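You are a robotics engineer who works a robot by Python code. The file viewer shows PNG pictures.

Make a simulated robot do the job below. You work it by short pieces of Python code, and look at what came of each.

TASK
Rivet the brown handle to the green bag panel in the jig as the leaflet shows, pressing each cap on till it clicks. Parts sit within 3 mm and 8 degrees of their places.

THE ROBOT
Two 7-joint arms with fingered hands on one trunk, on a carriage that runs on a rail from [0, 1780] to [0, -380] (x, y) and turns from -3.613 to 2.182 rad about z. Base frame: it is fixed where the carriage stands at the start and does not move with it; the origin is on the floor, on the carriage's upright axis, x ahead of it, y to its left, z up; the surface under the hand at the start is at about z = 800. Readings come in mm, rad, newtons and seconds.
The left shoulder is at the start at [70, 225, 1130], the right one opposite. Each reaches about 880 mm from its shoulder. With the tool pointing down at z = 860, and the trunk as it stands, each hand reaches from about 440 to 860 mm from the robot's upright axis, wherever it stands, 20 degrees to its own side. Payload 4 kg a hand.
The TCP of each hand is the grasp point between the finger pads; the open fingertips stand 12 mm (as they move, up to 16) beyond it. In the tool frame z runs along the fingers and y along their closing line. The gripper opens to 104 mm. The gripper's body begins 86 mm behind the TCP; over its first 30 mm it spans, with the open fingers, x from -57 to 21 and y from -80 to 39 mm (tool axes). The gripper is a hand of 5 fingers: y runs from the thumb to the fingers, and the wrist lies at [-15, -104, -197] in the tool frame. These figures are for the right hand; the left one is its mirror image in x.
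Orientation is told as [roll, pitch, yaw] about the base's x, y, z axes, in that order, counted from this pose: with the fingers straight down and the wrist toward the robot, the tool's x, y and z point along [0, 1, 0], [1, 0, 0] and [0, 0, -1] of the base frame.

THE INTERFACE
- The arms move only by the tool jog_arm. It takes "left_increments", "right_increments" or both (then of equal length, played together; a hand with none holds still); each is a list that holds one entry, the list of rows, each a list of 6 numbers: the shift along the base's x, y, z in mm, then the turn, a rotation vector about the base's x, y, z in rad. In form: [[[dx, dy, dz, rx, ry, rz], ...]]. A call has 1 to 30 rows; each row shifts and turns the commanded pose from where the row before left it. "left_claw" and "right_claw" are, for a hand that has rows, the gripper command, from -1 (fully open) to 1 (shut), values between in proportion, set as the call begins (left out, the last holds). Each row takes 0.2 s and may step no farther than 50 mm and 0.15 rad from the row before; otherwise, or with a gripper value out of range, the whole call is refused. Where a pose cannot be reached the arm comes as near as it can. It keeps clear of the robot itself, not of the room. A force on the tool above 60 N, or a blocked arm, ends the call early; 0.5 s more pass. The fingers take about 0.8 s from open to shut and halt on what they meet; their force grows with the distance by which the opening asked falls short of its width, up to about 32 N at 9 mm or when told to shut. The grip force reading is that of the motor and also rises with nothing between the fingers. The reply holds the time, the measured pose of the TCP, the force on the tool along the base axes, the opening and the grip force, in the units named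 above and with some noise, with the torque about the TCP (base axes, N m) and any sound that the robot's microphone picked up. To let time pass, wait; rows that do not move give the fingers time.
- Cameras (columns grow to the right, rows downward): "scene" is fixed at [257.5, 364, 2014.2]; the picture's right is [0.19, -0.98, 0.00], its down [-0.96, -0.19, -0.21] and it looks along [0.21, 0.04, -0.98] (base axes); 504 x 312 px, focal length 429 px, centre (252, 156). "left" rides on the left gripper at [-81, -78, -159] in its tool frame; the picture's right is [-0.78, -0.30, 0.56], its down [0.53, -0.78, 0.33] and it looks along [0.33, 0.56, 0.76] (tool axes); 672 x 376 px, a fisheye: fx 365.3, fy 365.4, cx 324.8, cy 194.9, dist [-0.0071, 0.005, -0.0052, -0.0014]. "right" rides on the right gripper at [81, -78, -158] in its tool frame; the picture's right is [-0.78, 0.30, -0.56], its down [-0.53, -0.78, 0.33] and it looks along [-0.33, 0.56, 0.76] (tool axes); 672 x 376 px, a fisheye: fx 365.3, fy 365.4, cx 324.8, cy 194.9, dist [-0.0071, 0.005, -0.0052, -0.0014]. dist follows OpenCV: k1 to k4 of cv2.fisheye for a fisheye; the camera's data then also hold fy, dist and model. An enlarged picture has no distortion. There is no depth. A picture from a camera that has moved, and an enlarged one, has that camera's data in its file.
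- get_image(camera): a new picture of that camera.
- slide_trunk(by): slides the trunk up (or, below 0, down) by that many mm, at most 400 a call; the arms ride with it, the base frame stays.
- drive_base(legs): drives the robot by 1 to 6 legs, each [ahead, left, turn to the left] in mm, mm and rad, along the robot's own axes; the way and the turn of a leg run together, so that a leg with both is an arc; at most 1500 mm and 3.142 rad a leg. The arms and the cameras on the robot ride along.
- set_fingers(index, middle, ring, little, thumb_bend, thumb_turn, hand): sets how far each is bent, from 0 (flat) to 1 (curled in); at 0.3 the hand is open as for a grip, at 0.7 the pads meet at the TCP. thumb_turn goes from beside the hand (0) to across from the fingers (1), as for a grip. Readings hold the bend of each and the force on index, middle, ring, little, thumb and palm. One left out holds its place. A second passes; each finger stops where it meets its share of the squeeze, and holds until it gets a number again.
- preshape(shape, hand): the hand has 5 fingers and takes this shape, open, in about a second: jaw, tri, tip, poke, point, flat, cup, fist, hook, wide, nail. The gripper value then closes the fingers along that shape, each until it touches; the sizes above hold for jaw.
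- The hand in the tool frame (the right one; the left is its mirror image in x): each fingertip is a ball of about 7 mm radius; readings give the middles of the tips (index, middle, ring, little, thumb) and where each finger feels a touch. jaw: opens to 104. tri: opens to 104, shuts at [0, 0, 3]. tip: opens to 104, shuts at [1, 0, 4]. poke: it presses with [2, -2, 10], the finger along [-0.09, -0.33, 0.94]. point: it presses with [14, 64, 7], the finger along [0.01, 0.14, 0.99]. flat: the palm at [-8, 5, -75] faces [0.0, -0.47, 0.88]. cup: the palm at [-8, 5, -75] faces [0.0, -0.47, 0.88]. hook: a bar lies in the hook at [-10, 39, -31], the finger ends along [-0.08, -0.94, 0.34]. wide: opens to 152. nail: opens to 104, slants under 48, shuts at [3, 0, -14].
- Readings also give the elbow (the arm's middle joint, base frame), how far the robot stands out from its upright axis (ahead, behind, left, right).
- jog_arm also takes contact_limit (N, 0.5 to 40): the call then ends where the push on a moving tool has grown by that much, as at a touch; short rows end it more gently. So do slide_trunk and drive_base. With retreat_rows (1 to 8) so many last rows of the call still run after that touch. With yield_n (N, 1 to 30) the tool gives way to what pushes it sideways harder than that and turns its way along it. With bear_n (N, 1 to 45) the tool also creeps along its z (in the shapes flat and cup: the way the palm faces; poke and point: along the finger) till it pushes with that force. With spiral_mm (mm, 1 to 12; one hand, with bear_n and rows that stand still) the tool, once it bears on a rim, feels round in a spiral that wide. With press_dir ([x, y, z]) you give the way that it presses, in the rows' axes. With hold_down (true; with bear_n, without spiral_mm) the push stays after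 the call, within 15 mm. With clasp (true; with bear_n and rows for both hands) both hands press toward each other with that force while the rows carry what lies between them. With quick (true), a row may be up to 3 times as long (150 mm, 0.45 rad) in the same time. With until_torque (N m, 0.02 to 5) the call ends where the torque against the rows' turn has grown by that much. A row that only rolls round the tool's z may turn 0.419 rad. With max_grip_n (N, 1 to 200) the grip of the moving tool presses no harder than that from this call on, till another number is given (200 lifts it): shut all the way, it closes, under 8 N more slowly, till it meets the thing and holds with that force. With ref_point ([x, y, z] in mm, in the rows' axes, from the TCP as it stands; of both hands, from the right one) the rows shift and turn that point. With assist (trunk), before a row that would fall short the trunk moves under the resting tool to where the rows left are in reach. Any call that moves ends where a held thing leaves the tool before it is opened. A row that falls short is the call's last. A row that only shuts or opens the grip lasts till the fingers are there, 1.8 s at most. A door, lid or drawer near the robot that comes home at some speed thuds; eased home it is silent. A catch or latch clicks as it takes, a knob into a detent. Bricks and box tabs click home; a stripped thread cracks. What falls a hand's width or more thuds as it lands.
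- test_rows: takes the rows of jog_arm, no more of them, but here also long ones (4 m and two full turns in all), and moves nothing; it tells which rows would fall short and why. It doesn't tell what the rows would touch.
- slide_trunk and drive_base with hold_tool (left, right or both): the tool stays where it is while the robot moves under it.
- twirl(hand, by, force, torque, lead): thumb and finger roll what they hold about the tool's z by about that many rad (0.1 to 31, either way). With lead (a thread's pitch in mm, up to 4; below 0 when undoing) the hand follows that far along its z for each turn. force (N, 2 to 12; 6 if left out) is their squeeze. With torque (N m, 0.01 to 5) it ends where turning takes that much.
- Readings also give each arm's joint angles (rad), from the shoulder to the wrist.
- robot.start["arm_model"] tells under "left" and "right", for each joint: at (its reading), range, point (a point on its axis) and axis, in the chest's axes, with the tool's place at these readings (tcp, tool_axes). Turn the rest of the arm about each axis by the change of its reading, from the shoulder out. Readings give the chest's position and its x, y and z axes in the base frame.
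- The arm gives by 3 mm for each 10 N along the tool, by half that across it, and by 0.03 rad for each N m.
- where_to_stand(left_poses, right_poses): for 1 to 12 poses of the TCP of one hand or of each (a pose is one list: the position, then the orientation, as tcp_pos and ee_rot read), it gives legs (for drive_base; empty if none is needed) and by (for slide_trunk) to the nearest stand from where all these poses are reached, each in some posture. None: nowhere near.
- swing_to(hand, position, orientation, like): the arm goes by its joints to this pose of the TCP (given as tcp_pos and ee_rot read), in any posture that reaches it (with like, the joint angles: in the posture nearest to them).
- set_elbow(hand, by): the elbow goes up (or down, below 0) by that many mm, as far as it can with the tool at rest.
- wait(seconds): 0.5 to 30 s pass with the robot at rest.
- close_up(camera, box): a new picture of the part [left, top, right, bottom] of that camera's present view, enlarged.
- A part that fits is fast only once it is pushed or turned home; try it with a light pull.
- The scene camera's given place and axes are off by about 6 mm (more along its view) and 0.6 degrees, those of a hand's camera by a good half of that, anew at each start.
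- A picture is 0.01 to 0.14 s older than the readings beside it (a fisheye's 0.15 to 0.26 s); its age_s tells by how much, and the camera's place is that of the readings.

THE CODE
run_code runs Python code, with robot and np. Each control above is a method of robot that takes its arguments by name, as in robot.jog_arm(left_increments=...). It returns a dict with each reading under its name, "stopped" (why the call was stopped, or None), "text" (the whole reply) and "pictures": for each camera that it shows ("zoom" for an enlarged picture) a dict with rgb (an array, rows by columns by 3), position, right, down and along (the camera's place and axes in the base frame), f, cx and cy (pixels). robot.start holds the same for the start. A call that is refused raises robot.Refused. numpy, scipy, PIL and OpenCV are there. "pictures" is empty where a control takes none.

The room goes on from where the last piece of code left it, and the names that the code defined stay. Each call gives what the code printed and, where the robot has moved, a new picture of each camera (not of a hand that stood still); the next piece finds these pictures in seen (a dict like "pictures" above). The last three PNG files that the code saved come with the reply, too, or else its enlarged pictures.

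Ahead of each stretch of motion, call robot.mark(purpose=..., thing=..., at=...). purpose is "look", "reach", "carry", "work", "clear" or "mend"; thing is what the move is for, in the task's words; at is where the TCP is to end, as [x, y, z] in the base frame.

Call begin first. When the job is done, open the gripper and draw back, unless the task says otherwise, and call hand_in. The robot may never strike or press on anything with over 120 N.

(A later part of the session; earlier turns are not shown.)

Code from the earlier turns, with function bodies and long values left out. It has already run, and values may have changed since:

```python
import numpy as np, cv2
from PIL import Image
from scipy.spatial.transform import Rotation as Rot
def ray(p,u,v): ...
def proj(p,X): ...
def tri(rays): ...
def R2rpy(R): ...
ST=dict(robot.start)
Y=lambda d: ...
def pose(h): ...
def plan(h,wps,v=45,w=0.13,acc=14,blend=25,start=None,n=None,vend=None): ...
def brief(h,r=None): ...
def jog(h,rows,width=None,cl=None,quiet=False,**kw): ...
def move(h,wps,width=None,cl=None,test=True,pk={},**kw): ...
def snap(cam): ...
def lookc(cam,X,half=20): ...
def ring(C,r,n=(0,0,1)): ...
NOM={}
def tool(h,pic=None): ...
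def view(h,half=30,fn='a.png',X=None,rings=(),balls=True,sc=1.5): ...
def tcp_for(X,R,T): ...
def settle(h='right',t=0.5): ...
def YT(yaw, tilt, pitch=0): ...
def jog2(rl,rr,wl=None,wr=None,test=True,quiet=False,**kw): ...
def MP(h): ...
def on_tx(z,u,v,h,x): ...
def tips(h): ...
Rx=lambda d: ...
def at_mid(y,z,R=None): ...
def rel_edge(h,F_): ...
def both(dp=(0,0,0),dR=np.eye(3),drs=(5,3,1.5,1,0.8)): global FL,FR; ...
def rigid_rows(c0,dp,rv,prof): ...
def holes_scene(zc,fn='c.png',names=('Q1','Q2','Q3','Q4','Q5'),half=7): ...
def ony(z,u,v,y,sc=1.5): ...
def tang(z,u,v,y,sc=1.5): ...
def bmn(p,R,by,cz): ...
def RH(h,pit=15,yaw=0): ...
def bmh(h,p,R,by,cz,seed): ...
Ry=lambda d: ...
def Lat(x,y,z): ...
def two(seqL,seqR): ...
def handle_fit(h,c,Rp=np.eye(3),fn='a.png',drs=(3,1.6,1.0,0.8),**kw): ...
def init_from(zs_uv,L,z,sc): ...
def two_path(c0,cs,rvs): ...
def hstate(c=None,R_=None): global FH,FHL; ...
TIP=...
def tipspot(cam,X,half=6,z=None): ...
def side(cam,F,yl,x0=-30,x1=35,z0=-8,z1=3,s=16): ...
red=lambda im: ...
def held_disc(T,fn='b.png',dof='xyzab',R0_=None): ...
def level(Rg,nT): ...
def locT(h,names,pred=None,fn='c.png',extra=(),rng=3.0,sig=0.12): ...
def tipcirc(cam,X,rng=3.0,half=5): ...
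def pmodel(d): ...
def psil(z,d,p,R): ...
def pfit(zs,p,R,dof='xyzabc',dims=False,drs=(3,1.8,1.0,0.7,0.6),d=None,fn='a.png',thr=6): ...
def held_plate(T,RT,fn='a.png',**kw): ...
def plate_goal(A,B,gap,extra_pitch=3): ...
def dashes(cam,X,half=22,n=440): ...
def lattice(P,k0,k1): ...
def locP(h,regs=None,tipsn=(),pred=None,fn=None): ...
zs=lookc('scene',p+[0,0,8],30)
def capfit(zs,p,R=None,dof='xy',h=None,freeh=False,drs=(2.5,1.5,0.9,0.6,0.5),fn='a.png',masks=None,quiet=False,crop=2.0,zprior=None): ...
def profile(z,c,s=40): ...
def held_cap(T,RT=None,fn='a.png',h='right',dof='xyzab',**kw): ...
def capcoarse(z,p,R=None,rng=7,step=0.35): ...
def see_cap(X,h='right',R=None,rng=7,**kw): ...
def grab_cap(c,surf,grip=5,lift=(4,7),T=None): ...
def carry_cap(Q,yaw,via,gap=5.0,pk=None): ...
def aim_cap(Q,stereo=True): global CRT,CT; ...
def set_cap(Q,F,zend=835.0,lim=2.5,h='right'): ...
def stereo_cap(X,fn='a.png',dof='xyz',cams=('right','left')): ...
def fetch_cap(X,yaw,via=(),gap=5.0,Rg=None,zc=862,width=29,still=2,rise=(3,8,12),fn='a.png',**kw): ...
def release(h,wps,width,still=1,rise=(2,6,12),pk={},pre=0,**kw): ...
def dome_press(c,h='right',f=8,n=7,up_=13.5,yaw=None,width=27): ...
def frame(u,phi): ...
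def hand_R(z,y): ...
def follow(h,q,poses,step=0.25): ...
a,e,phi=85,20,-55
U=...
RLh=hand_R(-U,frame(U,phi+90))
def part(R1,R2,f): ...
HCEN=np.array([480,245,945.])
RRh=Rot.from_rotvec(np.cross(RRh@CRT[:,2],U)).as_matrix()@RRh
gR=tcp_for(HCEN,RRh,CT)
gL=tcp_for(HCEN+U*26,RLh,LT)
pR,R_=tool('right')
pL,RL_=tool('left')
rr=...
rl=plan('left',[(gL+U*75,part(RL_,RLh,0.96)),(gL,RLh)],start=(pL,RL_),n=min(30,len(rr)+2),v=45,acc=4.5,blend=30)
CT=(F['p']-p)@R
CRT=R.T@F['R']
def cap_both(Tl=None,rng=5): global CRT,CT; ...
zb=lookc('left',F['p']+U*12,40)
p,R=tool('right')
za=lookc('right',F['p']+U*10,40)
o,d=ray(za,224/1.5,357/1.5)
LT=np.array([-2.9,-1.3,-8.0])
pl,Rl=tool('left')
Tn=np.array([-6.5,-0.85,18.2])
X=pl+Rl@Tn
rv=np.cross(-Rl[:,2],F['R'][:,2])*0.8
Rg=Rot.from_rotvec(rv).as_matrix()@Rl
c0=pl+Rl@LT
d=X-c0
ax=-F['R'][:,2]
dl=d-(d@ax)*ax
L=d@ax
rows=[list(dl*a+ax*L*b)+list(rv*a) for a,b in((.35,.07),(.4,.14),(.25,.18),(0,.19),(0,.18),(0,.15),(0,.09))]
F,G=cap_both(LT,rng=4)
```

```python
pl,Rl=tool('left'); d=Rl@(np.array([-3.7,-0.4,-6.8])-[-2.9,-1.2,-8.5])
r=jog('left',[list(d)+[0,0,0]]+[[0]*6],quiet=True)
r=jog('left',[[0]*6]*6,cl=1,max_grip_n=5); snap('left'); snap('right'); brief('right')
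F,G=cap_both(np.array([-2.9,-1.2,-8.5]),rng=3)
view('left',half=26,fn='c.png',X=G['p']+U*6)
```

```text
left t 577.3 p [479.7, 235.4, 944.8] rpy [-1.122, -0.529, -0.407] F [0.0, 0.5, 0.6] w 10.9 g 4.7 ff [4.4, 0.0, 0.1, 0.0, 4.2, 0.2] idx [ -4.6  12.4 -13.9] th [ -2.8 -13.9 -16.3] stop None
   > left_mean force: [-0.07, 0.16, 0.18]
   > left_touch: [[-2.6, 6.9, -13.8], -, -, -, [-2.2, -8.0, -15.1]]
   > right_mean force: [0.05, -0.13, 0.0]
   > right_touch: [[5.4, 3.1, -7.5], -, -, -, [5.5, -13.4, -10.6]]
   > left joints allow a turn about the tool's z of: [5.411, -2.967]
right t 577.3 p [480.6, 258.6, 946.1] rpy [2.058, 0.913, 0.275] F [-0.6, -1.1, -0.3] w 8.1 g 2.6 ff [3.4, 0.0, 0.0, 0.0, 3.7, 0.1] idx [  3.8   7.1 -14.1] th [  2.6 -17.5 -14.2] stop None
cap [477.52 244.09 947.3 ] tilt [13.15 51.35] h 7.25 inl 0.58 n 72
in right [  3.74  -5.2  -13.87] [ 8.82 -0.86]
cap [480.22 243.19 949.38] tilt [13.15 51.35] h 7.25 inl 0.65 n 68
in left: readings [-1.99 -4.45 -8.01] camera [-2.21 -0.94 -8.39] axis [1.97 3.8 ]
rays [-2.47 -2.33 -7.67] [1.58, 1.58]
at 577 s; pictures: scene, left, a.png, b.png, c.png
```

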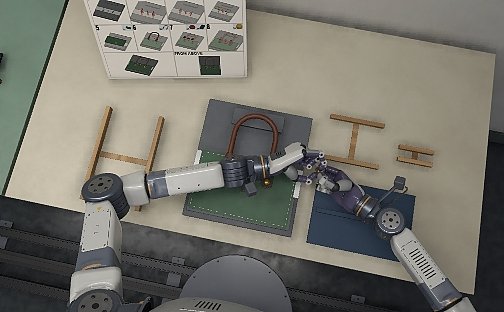

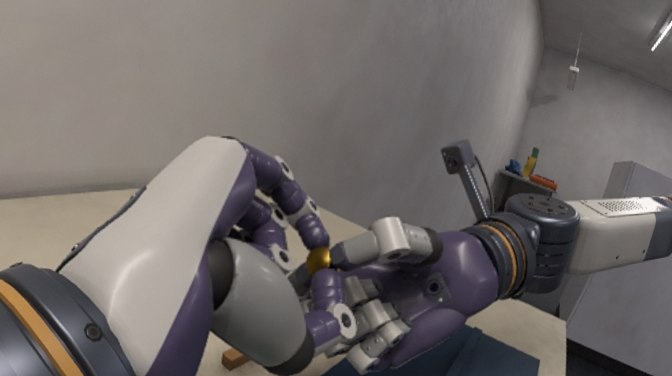

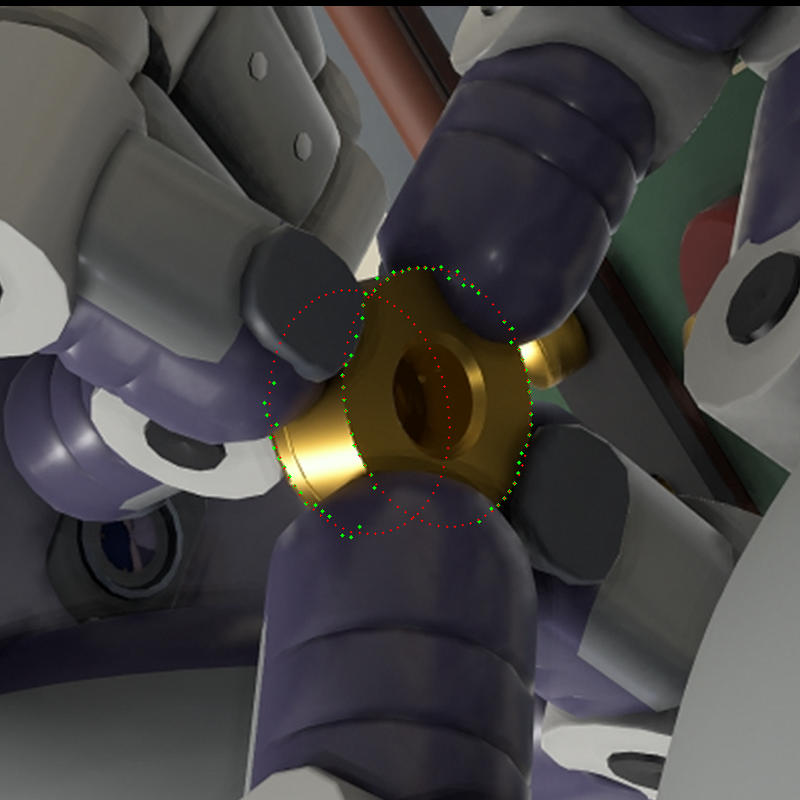

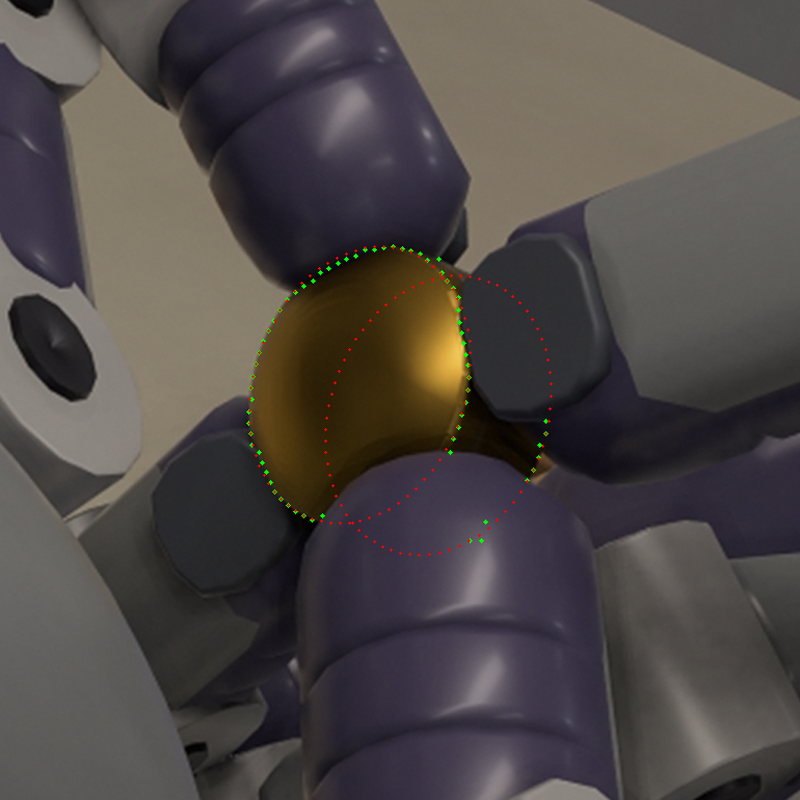

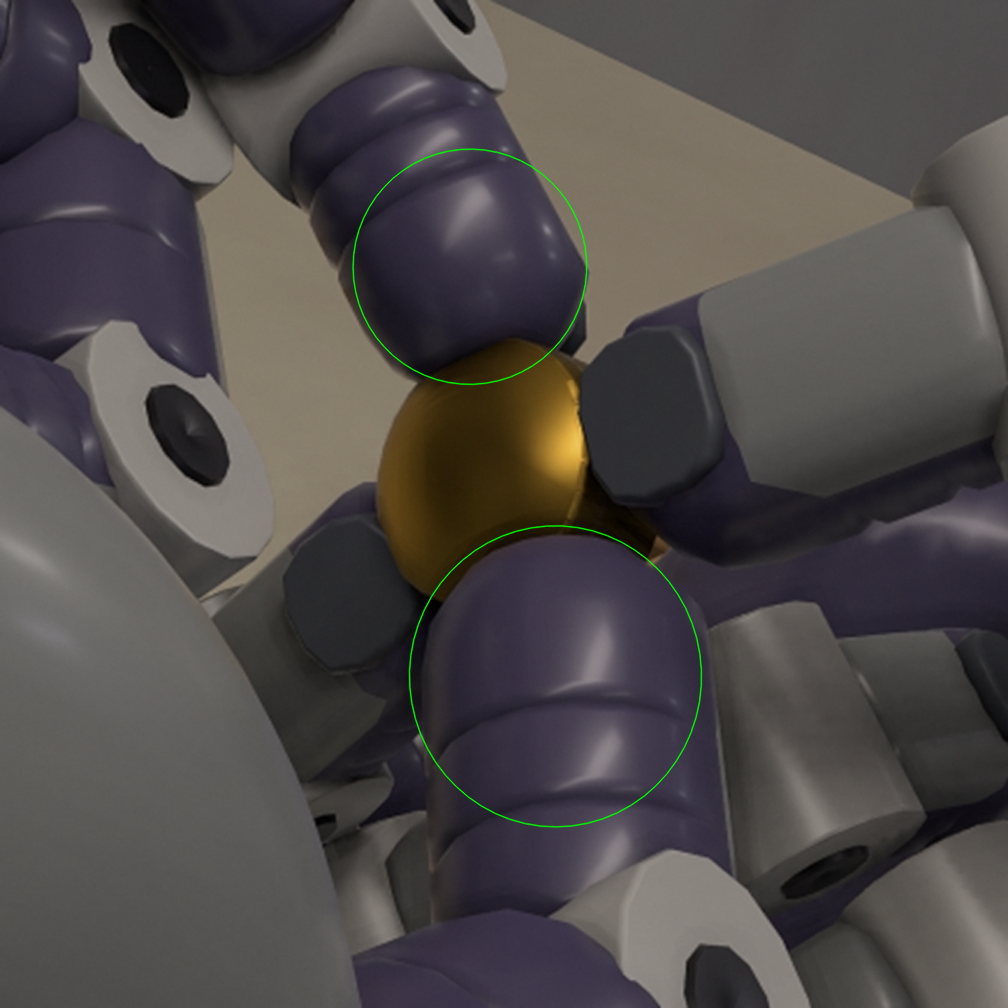

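```python
p,R=tool('right'); robot.mark(purpose='clear',thing='cap',at=[float(x) for x in p-U*26])
r=jog('right',[[0]*6]*3+[list(-U*d_)+[0,0,0] for d_ in(3,7,9,7)],width=32); snap('left'); snap('right'); brief('left')
pl,Rl=tool('left'); CRL=Rl.T@F['R']
G=see_cap(pl+Rl@[-2.3,-1,-8.3],h='left',R=Rl@CRL,rng=2.5,dof='xyzab',fn='b.png'); CTL=(G['p']-pl)@Rl; CRL=Rl.T@G['R']; print('in left',CTL,np.degrees(CRL[:2,2]))
F=see_cap(G['p'],R=G['R'],rng=5,dof='xyzab',fn='a.png'); print('right camera',(F['p']-pl)@Rl,np.degrees((Rl.T@F['R'])[:2,2]))
```

```text
right t 579.9 p [478.8, 236.5, 936.5] rpy [2.058, 0.913, 0.275] F [-0.6, -0.4, 0.2] w 32.4 g 0.0 ff [0.0, 0.0, 0.0, 0.0, 0.0, 0.0] idx [  2.1  22.3 -14.3] th [  1.5 -24.7 -15. ] stop None
   > left_touch: [[-2.3, 6.8, -12.8], -, -, -, [-1.3, -8.0, -15.7]]
   > right joints allow a turn about the tool's z of: [2.443, -3.316]
left t 579.9 p [479.5, 235.2, 944.6] rpy [-1.122, -0.529, -0.407] F [0.7, 0.0, -0.7] w 10.9 g 5.1 ff [4.9, 0.0, 0.0, 0.1, 4.6, 0.0] idx [ -2.5  12.  -14.3] th [ -2.8 -13.9 -16.3] stop None
cap [480.76 243.24 948.62] tilt [10.42 51.05] h 7.25 inl 0.69 n 81
in left [-1.27 -0.68 -8.46] [-1.34  2.79]
cap [480.35 243.98 947.49] tilt [ 9.19 51.27] h 7.25 inl 0.77 n 88
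right camera [-0.47 -1.83 -8.65] [-2.03  1.75]
at 580 s; pictures: scene, right, b.png, a.png
```

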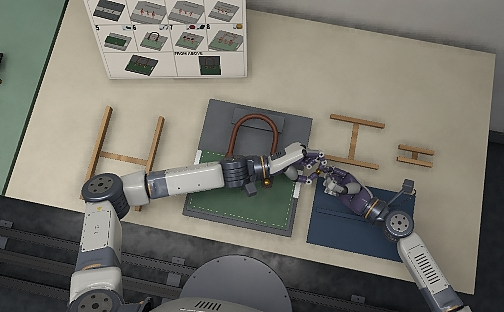

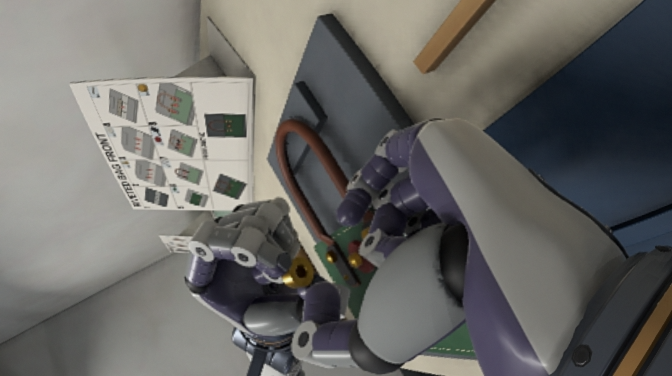

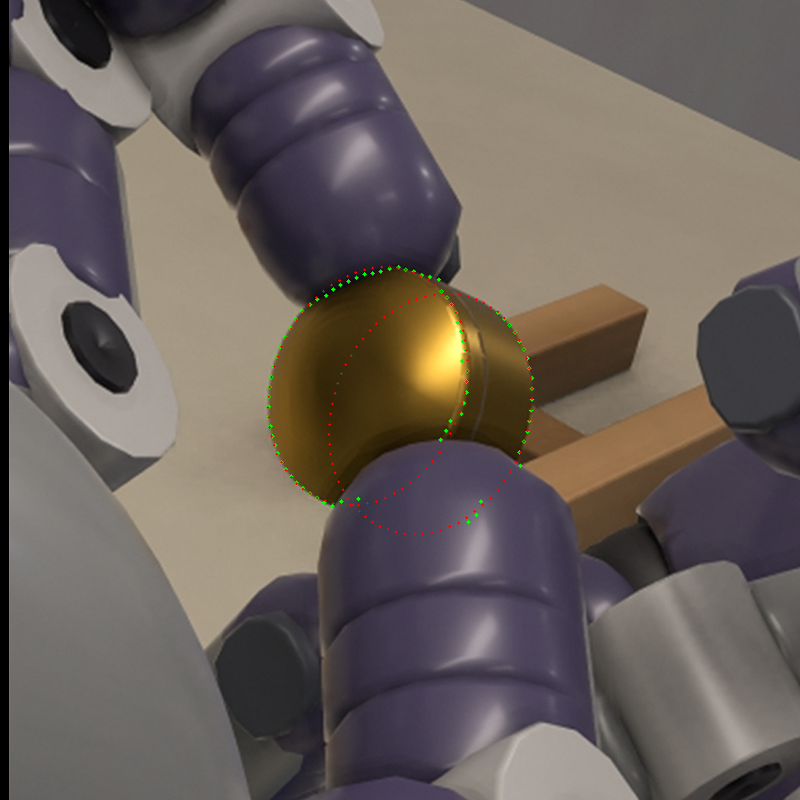

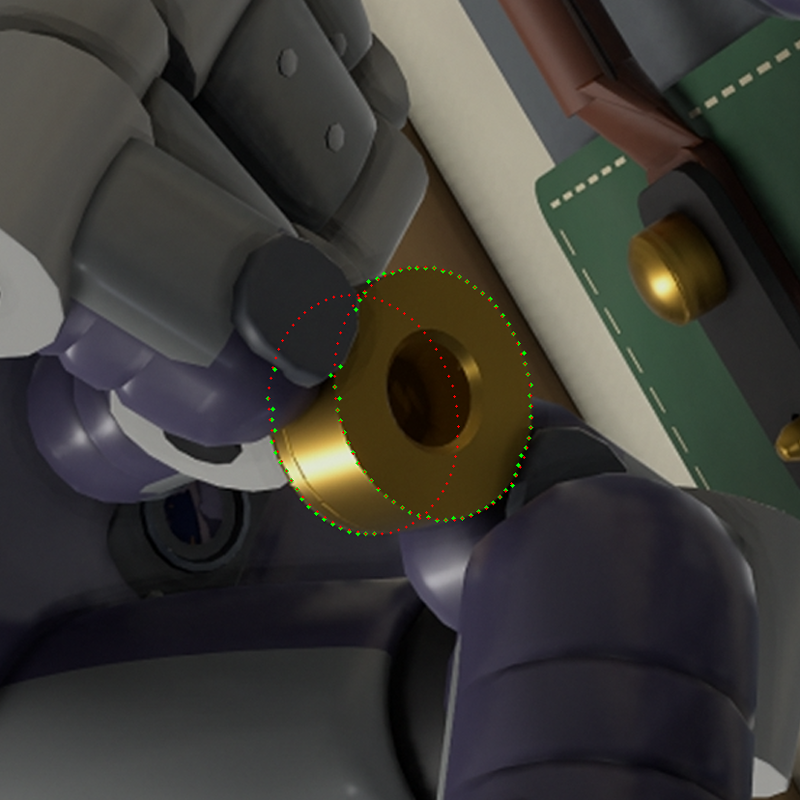

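```python
import inspect
print(U,CTL,CRL,TIP)
brief('left');brief('right')
```

```text
[0.08 0.94 0.34] [-1.27 -0.68 -8.46] [[ 0.38 -0.93 -0.02]
 [-0.92 -0.38  0.05]
 [-0.05  0.   -1.  ]] {'Q1': array([475.71, 489.6 , 840.4 ]), 'Q2': array([443.71, 489.57, 840.4 ]), 'Q3': array([459.04, 429.63, 840.4 ]), 'Q4': array([474.59, 369.73, 840.4 ]), 'Q5': array([442.69, 370.11, 840.4 ])}
left t 579.9 p [479.5, 235.2, 944.6] rpy [-1.122, -0.529, -0.407] F [0.7, 0.0, -0.7] w 10.9 g 5.1 ff [4.9, 0.0, 0.0, 0.1, 4.6, 0.0] idx [ -2.5  12.  -14.3] th [ -2.8 -13.9 -16.3] stop None
right t 579.9 p [478.8, 236.5, 936.5] rpy [2.058, 0.913, 0.275] F [-0.6, -0.4, 0.2] w 32.4 g 0.0 ff [0.0, 0.0, 0.0, 0.0, 0.0, 0.0] idx [  2.1  22.3 -14.3] th [  1.5 -24.7 -15. ] stop None
at 580 s; pictures: none, as the robot has not moved
```

```python
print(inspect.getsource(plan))
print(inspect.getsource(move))
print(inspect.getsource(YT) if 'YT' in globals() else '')
pl,Rl=pose('left'); pr,Rr=pose('right')
print(pl,Rl[:,2],pr,Rr[:,2])
print(tool('left'),tool('right'))
print(ST['text'] if 'text' in ST else ST.keys())
```

```text
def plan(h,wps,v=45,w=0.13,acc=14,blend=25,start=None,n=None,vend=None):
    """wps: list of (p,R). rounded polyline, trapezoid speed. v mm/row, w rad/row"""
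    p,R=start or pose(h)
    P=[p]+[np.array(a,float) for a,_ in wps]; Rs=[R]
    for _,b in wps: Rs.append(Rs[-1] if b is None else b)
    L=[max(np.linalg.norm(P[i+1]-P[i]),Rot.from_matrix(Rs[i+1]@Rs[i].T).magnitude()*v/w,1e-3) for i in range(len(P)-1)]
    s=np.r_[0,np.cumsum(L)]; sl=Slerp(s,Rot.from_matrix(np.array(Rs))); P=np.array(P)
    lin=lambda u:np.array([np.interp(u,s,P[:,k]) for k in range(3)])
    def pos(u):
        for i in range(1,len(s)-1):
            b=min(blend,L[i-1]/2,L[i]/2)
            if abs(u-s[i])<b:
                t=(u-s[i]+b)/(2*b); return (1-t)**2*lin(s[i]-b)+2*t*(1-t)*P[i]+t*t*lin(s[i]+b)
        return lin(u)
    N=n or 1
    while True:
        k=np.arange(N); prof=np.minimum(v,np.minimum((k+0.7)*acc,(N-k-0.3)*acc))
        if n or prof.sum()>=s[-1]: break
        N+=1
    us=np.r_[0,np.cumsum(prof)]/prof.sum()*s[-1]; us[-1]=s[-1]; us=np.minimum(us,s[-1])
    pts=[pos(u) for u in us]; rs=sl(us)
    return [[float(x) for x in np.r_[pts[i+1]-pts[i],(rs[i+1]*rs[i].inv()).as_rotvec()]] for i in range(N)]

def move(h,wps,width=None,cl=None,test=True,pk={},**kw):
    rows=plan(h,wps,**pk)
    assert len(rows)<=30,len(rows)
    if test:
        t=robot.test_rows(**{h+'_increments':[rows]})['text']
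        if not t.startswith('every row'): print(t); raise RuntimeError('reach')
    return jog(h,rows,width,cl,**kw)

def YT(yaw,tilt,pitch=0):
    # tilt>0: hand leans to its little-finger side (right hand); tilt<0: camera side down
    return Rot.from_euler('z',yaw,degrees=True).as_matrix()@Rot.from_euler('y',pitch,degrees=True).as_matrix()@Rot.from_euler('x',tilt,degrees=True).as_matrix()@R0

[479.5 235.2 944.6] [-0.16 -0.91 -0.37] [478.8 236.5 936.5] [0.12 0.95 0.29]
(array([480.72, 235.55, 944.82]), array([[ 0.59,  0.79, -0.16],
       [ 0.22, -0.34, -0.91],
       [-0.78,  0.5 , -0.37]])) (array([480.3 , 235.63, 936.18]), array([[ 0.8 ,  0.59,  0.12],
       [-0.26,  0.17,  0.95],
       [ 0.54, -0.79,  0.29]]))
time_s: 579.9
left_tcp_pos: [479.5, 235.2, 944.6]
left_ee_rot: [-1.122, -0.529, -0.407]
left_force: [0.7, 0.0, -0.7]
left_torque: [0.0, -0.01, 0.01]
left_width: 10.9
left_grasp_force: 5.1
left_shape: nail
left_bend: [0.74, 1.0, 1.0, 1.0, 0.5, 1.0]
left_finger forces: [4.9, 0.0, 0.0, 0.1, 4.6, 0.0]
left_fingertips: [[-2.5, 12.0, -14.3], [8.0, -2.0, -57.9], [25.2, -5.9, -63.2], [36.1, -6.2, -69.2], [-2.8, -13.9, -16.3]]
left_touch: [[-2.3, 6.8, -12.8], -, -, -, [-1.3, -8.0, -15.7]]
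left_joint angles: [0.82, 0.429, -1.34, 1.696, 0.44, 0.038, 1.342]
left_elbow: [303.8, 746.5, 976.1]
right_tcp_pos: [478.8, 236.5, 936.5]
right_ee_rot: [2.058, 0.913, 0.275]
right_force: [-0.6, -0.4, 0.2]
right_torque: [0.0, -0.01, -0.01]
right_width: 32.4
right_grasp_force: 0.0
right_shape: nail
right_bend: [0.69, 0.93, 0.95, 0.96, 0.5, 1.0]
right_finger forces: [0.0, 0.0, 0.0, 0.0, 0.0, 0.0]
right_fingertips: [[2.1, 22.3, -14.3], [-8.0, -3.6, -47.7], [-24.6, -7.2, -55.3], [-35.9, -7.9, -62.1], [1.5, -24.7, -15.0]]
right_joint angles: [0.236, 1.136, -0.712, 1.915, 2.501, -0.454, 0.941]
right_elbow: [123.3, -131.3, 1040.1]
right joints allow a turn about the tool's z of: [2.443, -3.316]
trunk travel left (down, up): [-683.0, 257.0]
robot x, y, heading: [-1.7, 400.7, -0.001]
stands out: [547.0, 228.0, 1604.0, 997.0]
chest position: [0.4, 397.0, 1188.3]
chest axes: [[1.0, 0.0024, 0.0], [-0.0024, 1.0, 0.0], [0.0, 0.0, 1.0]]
at 580 s; pictures: none, as the robot has not moved
```

```python
pl,Rl=tool('left'); pr,Rr=tool('right')
Rg=level(Y(-62),CRL[:,2]); g=tcp_for(TIP['Q2']+[0,0,6],Rg,CTL); print(g,np.degrees(R2rpy(Rg)))
Wl=[(pl+U*30,Rl),(np.array([462,400,915.]),part(Rl,Rg,0.72)),(g+[0,-5,22],Rg),(g,Rg)]
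rl=plan('left',Wl,v=34,acc=6,blend=22,start=(pl,Rl)); print(len(rl))
Rrest=YT(0,25); prest=np.array([432,245,912.])
Wr=[(pr-U*18,Rr),(np.array([455,222,925.]),part(Rr,Rrest,0.5)),(prest,Rrest)]
rr=plan('right',Wr,v=34,acc=6,blend=15,start=(pr,Rr),n=len(rl)); print(len(rr),np.abs(np.array(rr)[:,3:]).max(), Rot.from_matrix(Rrest@Rr.T).magnitude())
print(robot.test_rows(left_increments=[rl],right_increments=[rr])['text'][:400])
t,Rn=NOM['right']; c=prest+Rrest@t; Rc=Rrest@Rn; d=(TIP['Q2']-c)@Rc; print(c,d,np.degrees(np.arctan2(np.hypot(d[0],d[1]),d[2])))
a=pl.copy();b=pr.copy()
for x,y in zip(rl,rr):
    a=a+x[:3];b=b+y[:3];print(np.round(a),np.round(b),round(np.linalg.norm(a-b)),round(np.linalg.norm(x[3:]),3),round(np.linalg.norm(y[3:]),3))
```

```text
[445.17 489.11 837.96] [ -1.35  -2.79 -61.97]
17
17 0.12095058433847089 1.7115255596134382
every row is in reach
left fingertips at the last pose, as now bent (base frame): [[448.0, 477.0, 851.0], [451.0, 497.0, 893.0], [464.0, 509.0, 900.0], [475.0, 515.0, 904.0], [436.0, 500.0, 852.0]]
right fingertips at the last pose, as now bent (base frame): [[453.0, 240.0, 925.0], [426.0, 216.0, 952.0], [423.0, 198.0, 951.0], [422.0, 185.0, 953.0], [405.0, 239.0, 926.0]]
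[ 353.7   251.73 1089.69] [-240.92  -20.21  261.48] 42.756881895868645
[481. 239. 946.] [480. 231. 935.] 14 0.0 0.0
[482. 248. 949.] [479. 222. 931.] 33 0.0 0.0
[483. 261. 953.] [477. 219. 930.] 49 0.0 0.067
[481. 276. 952.] [474. 219. 929.] 61 0.075 0.099
[479. 292. 947.] [471. 220. 928.] 75 0.102 0.126
[476. 312. 941.] [466. 220. 927.] 93 0.122 0.151
[473. 331. 935.] [462. 221. 927.] 111 0.122 0.151
[470. 351. 929.] [458. 222. 926.] 130 0.122 0.151
[467. 371. 924.] [454. 223. 924.] 148 0.122 0.151
[463. 390. 918.] [450. 227. 922.] 164 0.122 0.151
[459. 413. 906.] [446. 231. 920.] 183 0.113 0.151
[454. 440. 889.] [442. 235. 917.] 207 0.104 0.151
[450. 462. 875.] [438. 239. 916.] 227 0.086 0.126
[446. 479. 863.] [436. 241. 914.] 243 0.068 0.099
[445. 486. 851.] [434. 243. 913.] 251 0.02 0.072
[445. 488. 842.] [433. 244. 912.] 254 0.0 0.045
[445. 489. 838.] [432. 245. 912.] 255 0.0 0.019
at 580 s; pictures: scene
```

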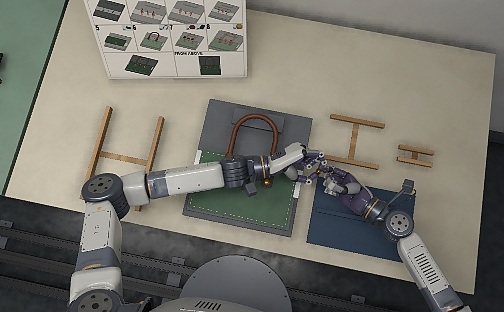

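```python
rl=plan('left',Wl,v=34,acc=6,blend=22,start=(pl,Rl),n=18)
rr=plan('right',Wr,v=34,acc=6,blend=15,start=(pr,Rr),n=18); print(np.linalg.norm(np.array(rr)[:,3:],axis=1).max())
robot.mark(purpose='carry',thing='cap',at=[float(x) for x in g-[0,0,11]])
r=jog2(rl,rr); settle('left'); snap('right')
print(tool('left'))
locP('left'); 
view('left',half=25,fn='a.png',X=TIP['Q2']+[0,0,6],balls=False); view('right',half=25,fn='b.png',X=TIP['Q2']+[0,0,6],balls=False)
```

```text
0.13947435259644467
left t 584.2 p [444.7, 487.9, 836.8] rpy [-0.024, -0.051, -1.086] F [-0.7, -1.0, -0.4] w 10.9 g 5.4 ff [4.6, 0.0, 0.0, 0.0, 4.5, 0.0] idx [ -4.1  11.8 -14.1] th [ -2.5 -14.2 -14.8] stop None
right t 584.2 p [429.8, 243.8, 911.5] rpy [0.443, 0.0, -0.003] F [-0.8, -0.6, 0.1] w 32.4 g 0.1 ff [0.0, 0.0, 0.1, 0.0, 0.0, 0.0] idx [  2.1  22.3 -14.3] th [  1.5 -24.7 -15. ] stop None
   > left_touch: [[-2.4, 7.6, -14.1], -, -, -, [-2.2, -8.4, -15.1]]
   > left joints allow a turn about the tool's z of: [0.0, -2.443]
   > right joints allow a turn about the tool's z of: [1.745, -0.524]
(array([443.32, 488.21, 837.09]), array([[ 0.89,  0.46,  0.  ],
       [ 0.46, -0.88, -0.05],
       [-0.02,  0.05, -1.  ]]))
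[494, 430] 1 [-0.77 -1.05] | [492, 330] 4 [-0.91 -0.93] | [470, 296] 7 [-1.29 -0.79] | [420, 297] 5 [-1.27 -1.22] | [365, 298] 5 [-1.26 -1.66] | [337, 500] 5 [-1.53 -1.18] | [336, 430] 4 [-1.5  -1.52] | [335, 360] 5 [-1.45 -1.77] | 
loc left [444.84 489.04 836.33] [ -1.26  -3.03 -62.38] res max 0.27 med 0.11 n 36
at 585 s; pictures: scene, right, left, a.png, b.png
```

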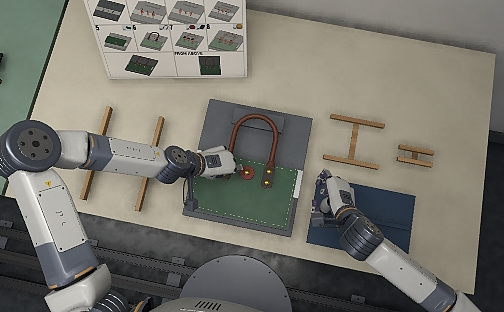

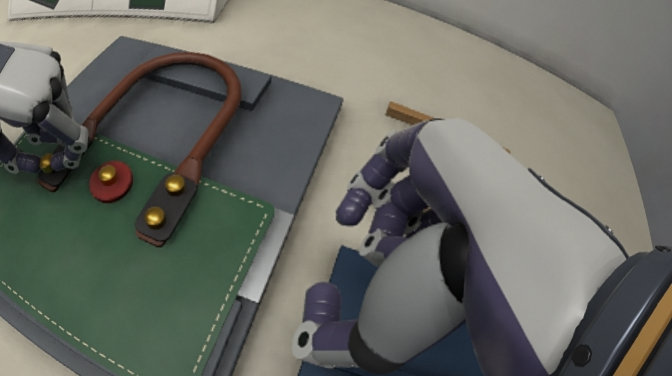

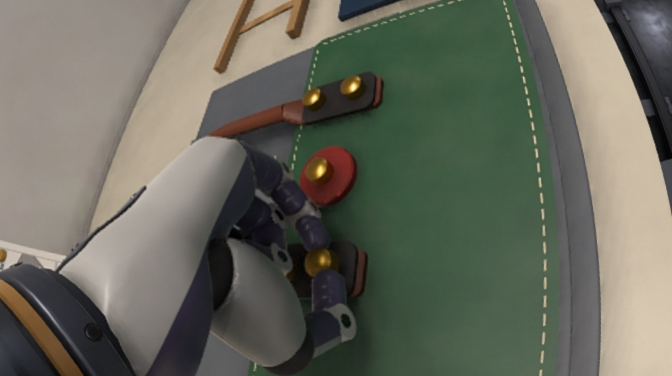

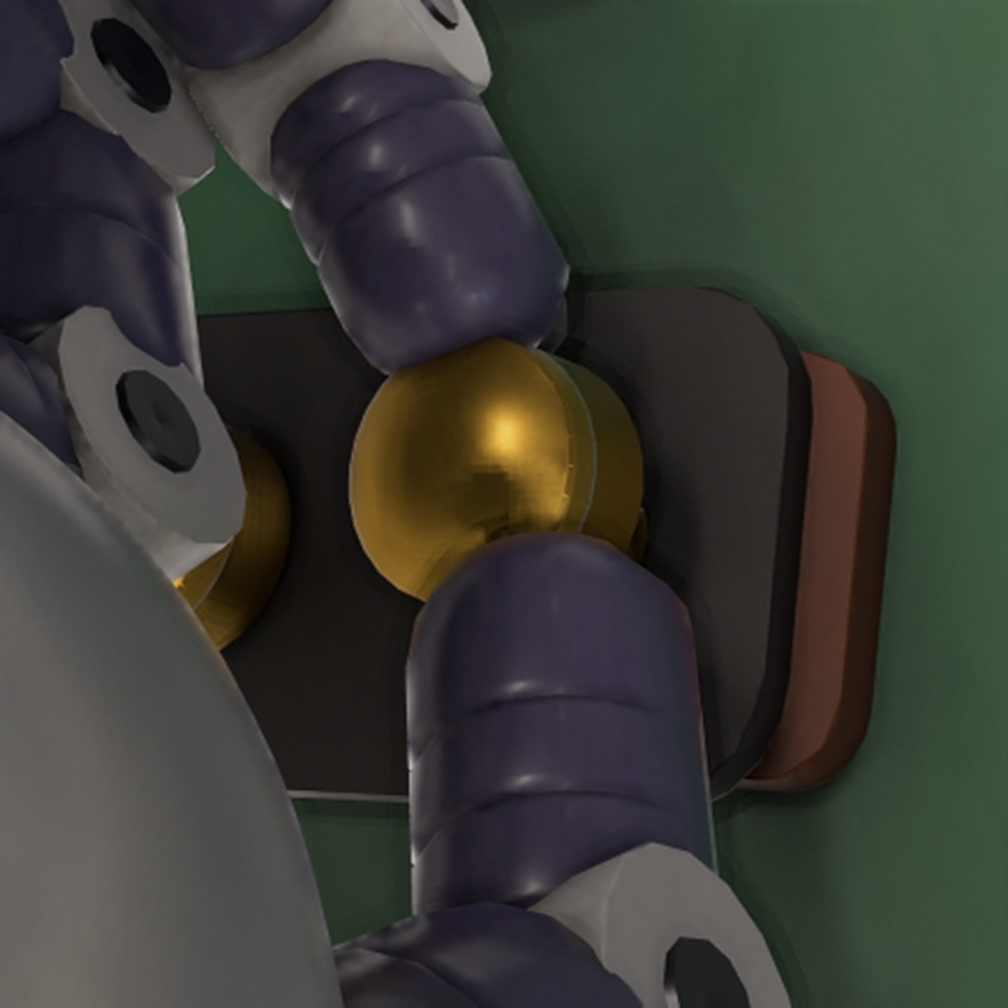

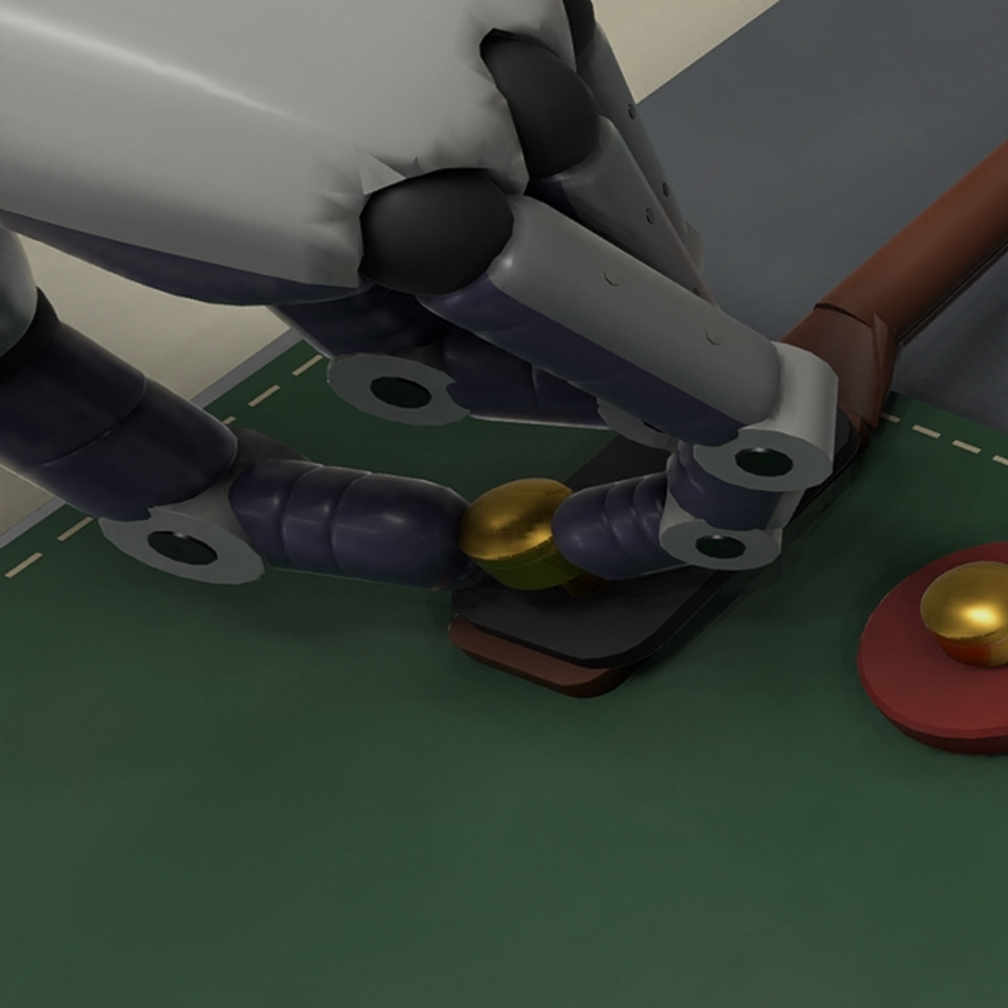

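```python
p,R=tool('left'); locP('right')
F=see_cap(p+R@CTL,h='left',R=R@CRL,rng=2.5,dof='xyzab',fn='b.png'); print('mono',F['p'],F['R'][:,2],'in tool',(F['p']-p)@R,'to go',TIP['Q2']-F['p'])
S=stereo_cap(F['p'],fn='a.png',dof='xyzab',cams=('left','right')); print('stereo',S['p'],S['R'][:,2],'in tool',(S['p']-p)@R,'to go',TIP['Q2']-S['p'])
```

```text
[470, 564] 2 [-0.77  0.04] | [494, 430] 5 [-0.43 -0.39] | [492, 330] 5 [-0.26  0.06] | [470, 296] 7 [-0.43  0.03] | [420, 297] 5 [-0.28 -0.03] | [365, 298] 5 [-0.17 -0.08] | [336, 430] 4 [-0.53  0.03] | [335, 360] 5 [-0.3  -0.01] | 
loc right [429.49 245.01 910.82] [25.45  0.   -0.22] res max 0.30 med 0.12 n 38
cap [442.46 489.52 845.61] tilt [-0.16  4.14] h 7.25 inl 0.71 n 85
mono [442.46 489.52 845.61] [-0.    0.07  1.  ] in tool [-2.09 -1.04 -9.3 ] to go [ 1.25  0.06 -5.21]
cap [443.48 489.08 844.43] tilt [-3.24  5.93] h 7.25 inl 0.57 n 170
stereo [443.48 489.08 844.43] [-0.06  0.1   0.99] in tool [-1.36 -0.25 -8.09] to go [ 0.24  0.49 -4.03]
at 585 s; pictures: b.png, a.png
```

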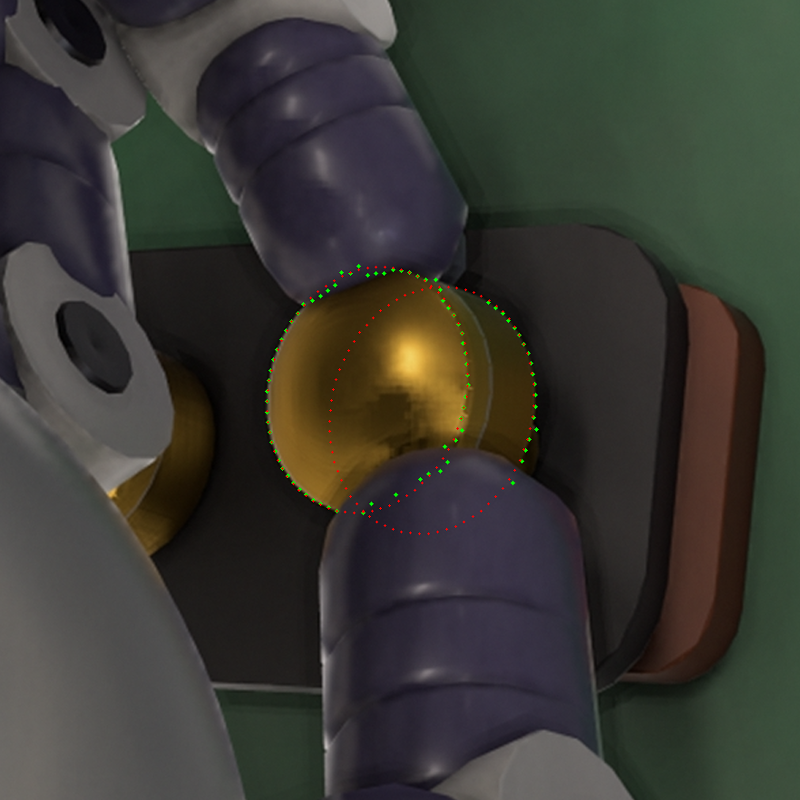

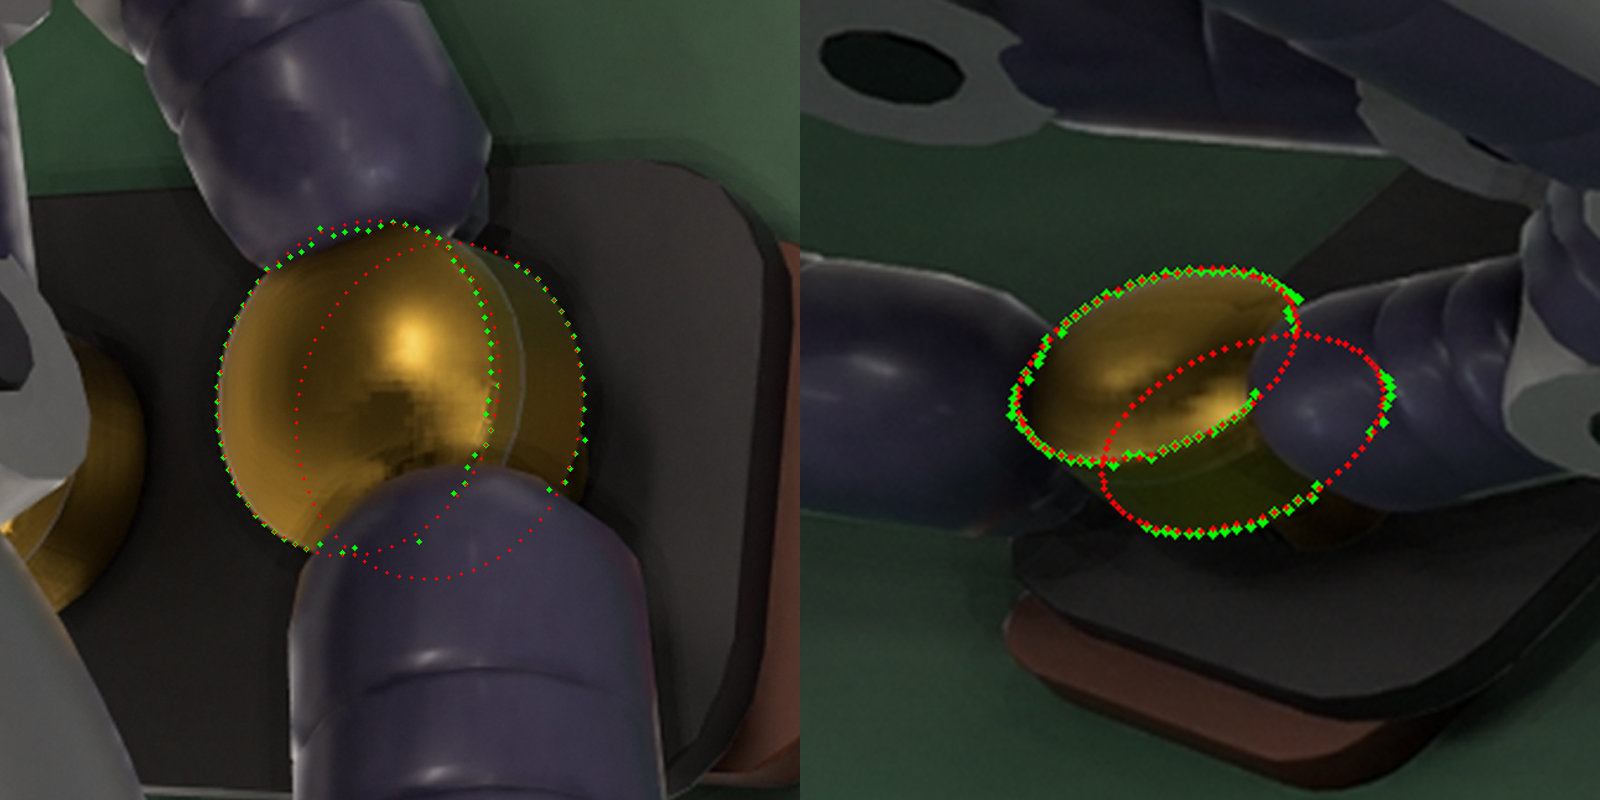

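```python
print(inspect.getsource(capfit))
zs=[lookc(c,np.array([443.5,489.3,848.5]),12) for c in ('left','right')]
for z,fn in zip(zs,('a.png','b.png')):
    im=z['rgb'].astype(float); im=(255*(im/255)**0.6).astype(np.uint8); print(im.shape,z['f'])
    im=cv2.resize(im,None,fx=1.5,fy=1.5,interpolation=cv2.INTER_CUBIC); Image.fromarray(im).save(fn)
```

```text
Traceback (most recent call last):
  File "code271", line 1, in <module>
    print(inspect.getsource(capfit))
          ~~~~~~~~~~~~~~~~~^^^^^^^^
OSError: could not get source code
at 585 s; pictures: none, as the robot has not moved
```

```python
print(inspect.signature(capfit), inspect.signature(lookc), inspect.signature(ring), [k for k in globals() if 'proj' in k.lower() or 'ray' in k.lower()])
zs=[lookc(c,np.array([443.5,489.3,848.5]),12) for c in ('left','right')]
for z,fn in zip(zs,('a.png','b.png')):
    im=z['rgb'].astype(float); im=(255*(im/255)**0.6).astype(np.uint8); print(im.shape,z['f'])
    im=cv2.resize(im,None,fx=1.5,fy=1.5,interpolation=cv2.INTER_CUBIC); Image.fromarray(im).save(fn)
```

```text
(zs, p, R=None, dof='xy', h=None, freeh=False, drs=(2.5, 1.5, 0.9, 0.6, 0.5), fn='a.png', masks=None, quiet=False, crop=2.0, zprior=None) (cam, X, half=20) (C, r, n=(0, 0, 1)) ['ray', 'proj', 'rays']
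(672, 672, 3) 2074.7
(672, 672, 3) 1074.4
at 585 s; pictures: a.png, b.png
```

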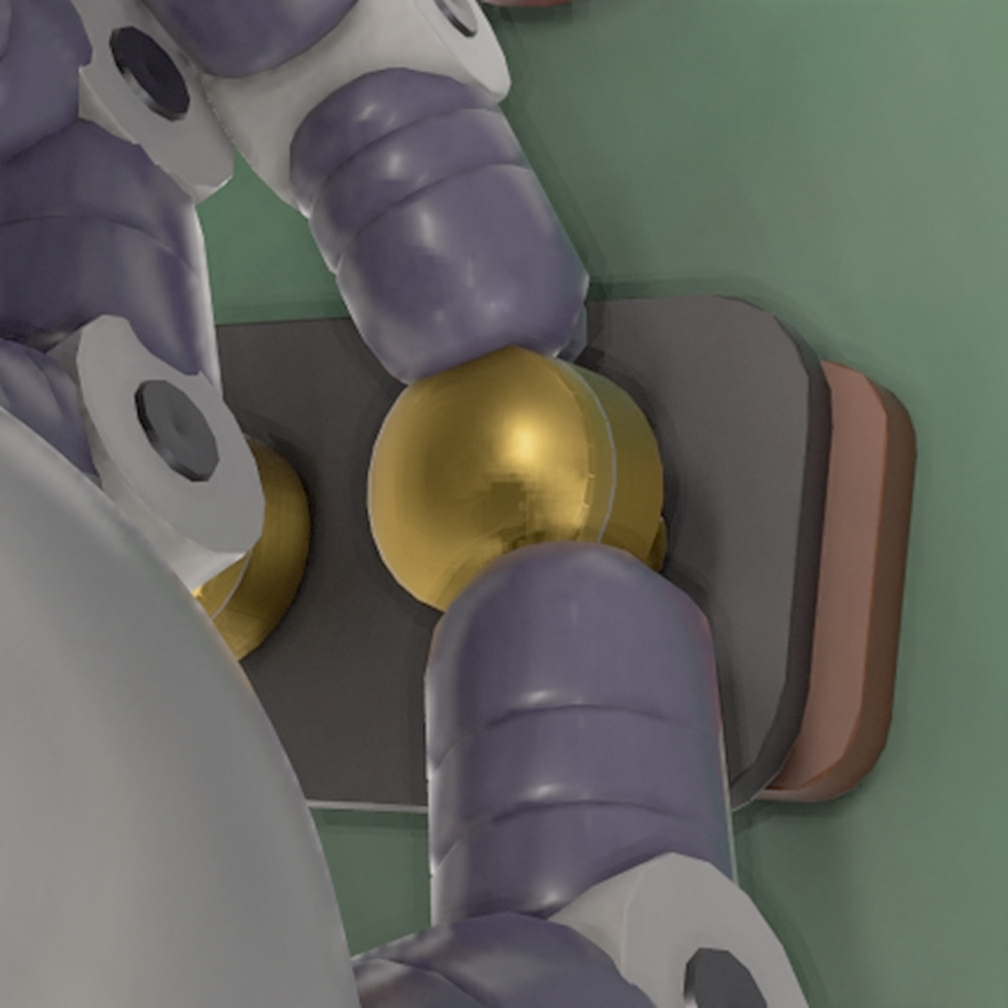

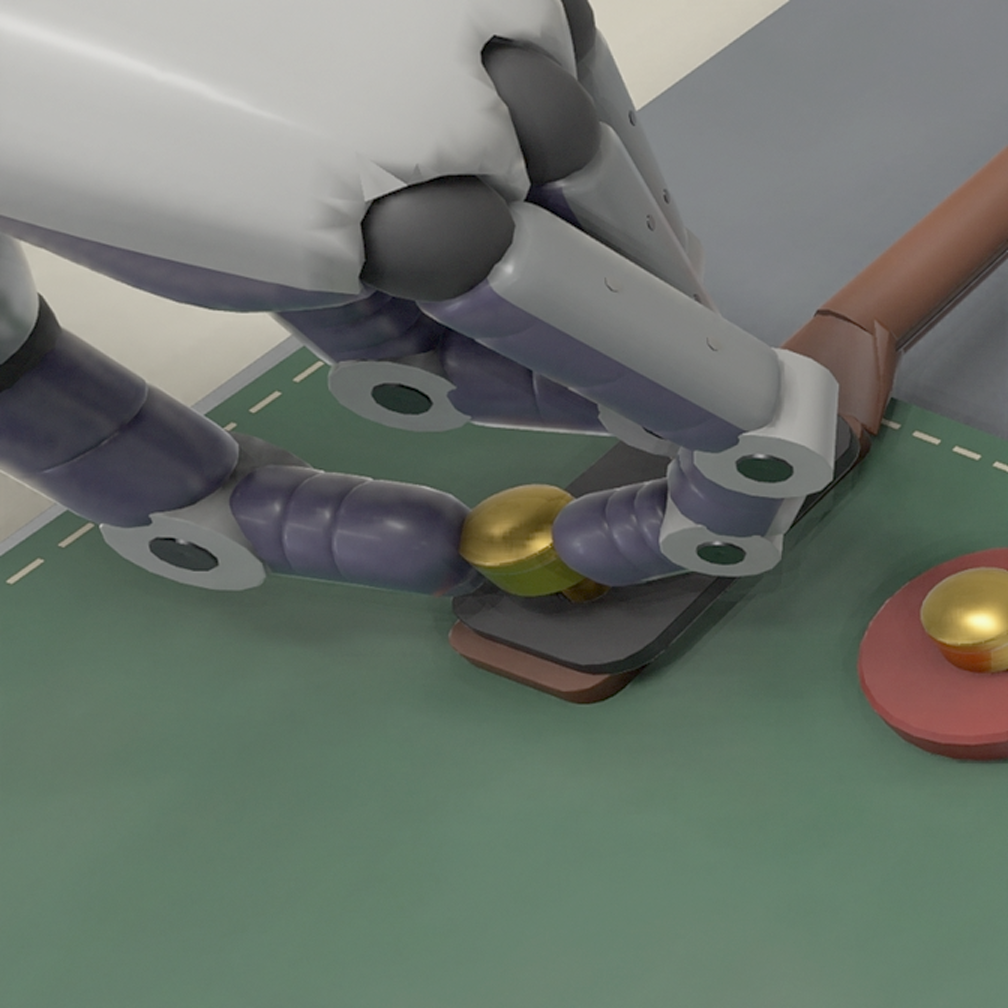

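```python
from scipy.optimize import least_squares
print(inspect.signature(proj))
def crop(z,X,w=130,sc=4.5,fn='a.png',rings=()):
    u=proj(z,np.array(X)); u=np.round(np.array(u).ravel()[:2]).astype(int); x0,y0=u[0]-w,u[1]-w
    im=z['rgb'].astype(float); im=(255*(im/255)**0.6).astype(np.uint8)[y0:y0+2*w,x0:x0+2*w]
    im=cv2.resize(im,None,fx=sc,fy=sc,interpolation=cv2.INTER_CUBIC)
    for rg in rings:
        for P in ring(*rg):
            q=(np.array(proj(z,P)).ravel()[:2]-[x0,y0]+0.5)*sc-0.5; cv2.circle(im,(int(round(q[0])),int(round(q[1]))),1,(255,0,0),-1)
    Image.fromarray(im).save(fn); return x0,y0,sc
X0=np.array([443.5,489.3,848.5])
cl_=crop(zs[0],X0,125,4,'a.png'); cr_=crop(zs[1],X0,62,8,'b.png'); print(cl_,cr_)
```

```text
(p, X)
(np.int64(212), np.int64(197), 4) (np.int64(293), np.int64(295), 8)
at 585 s; pictures: a.png, b.png
```

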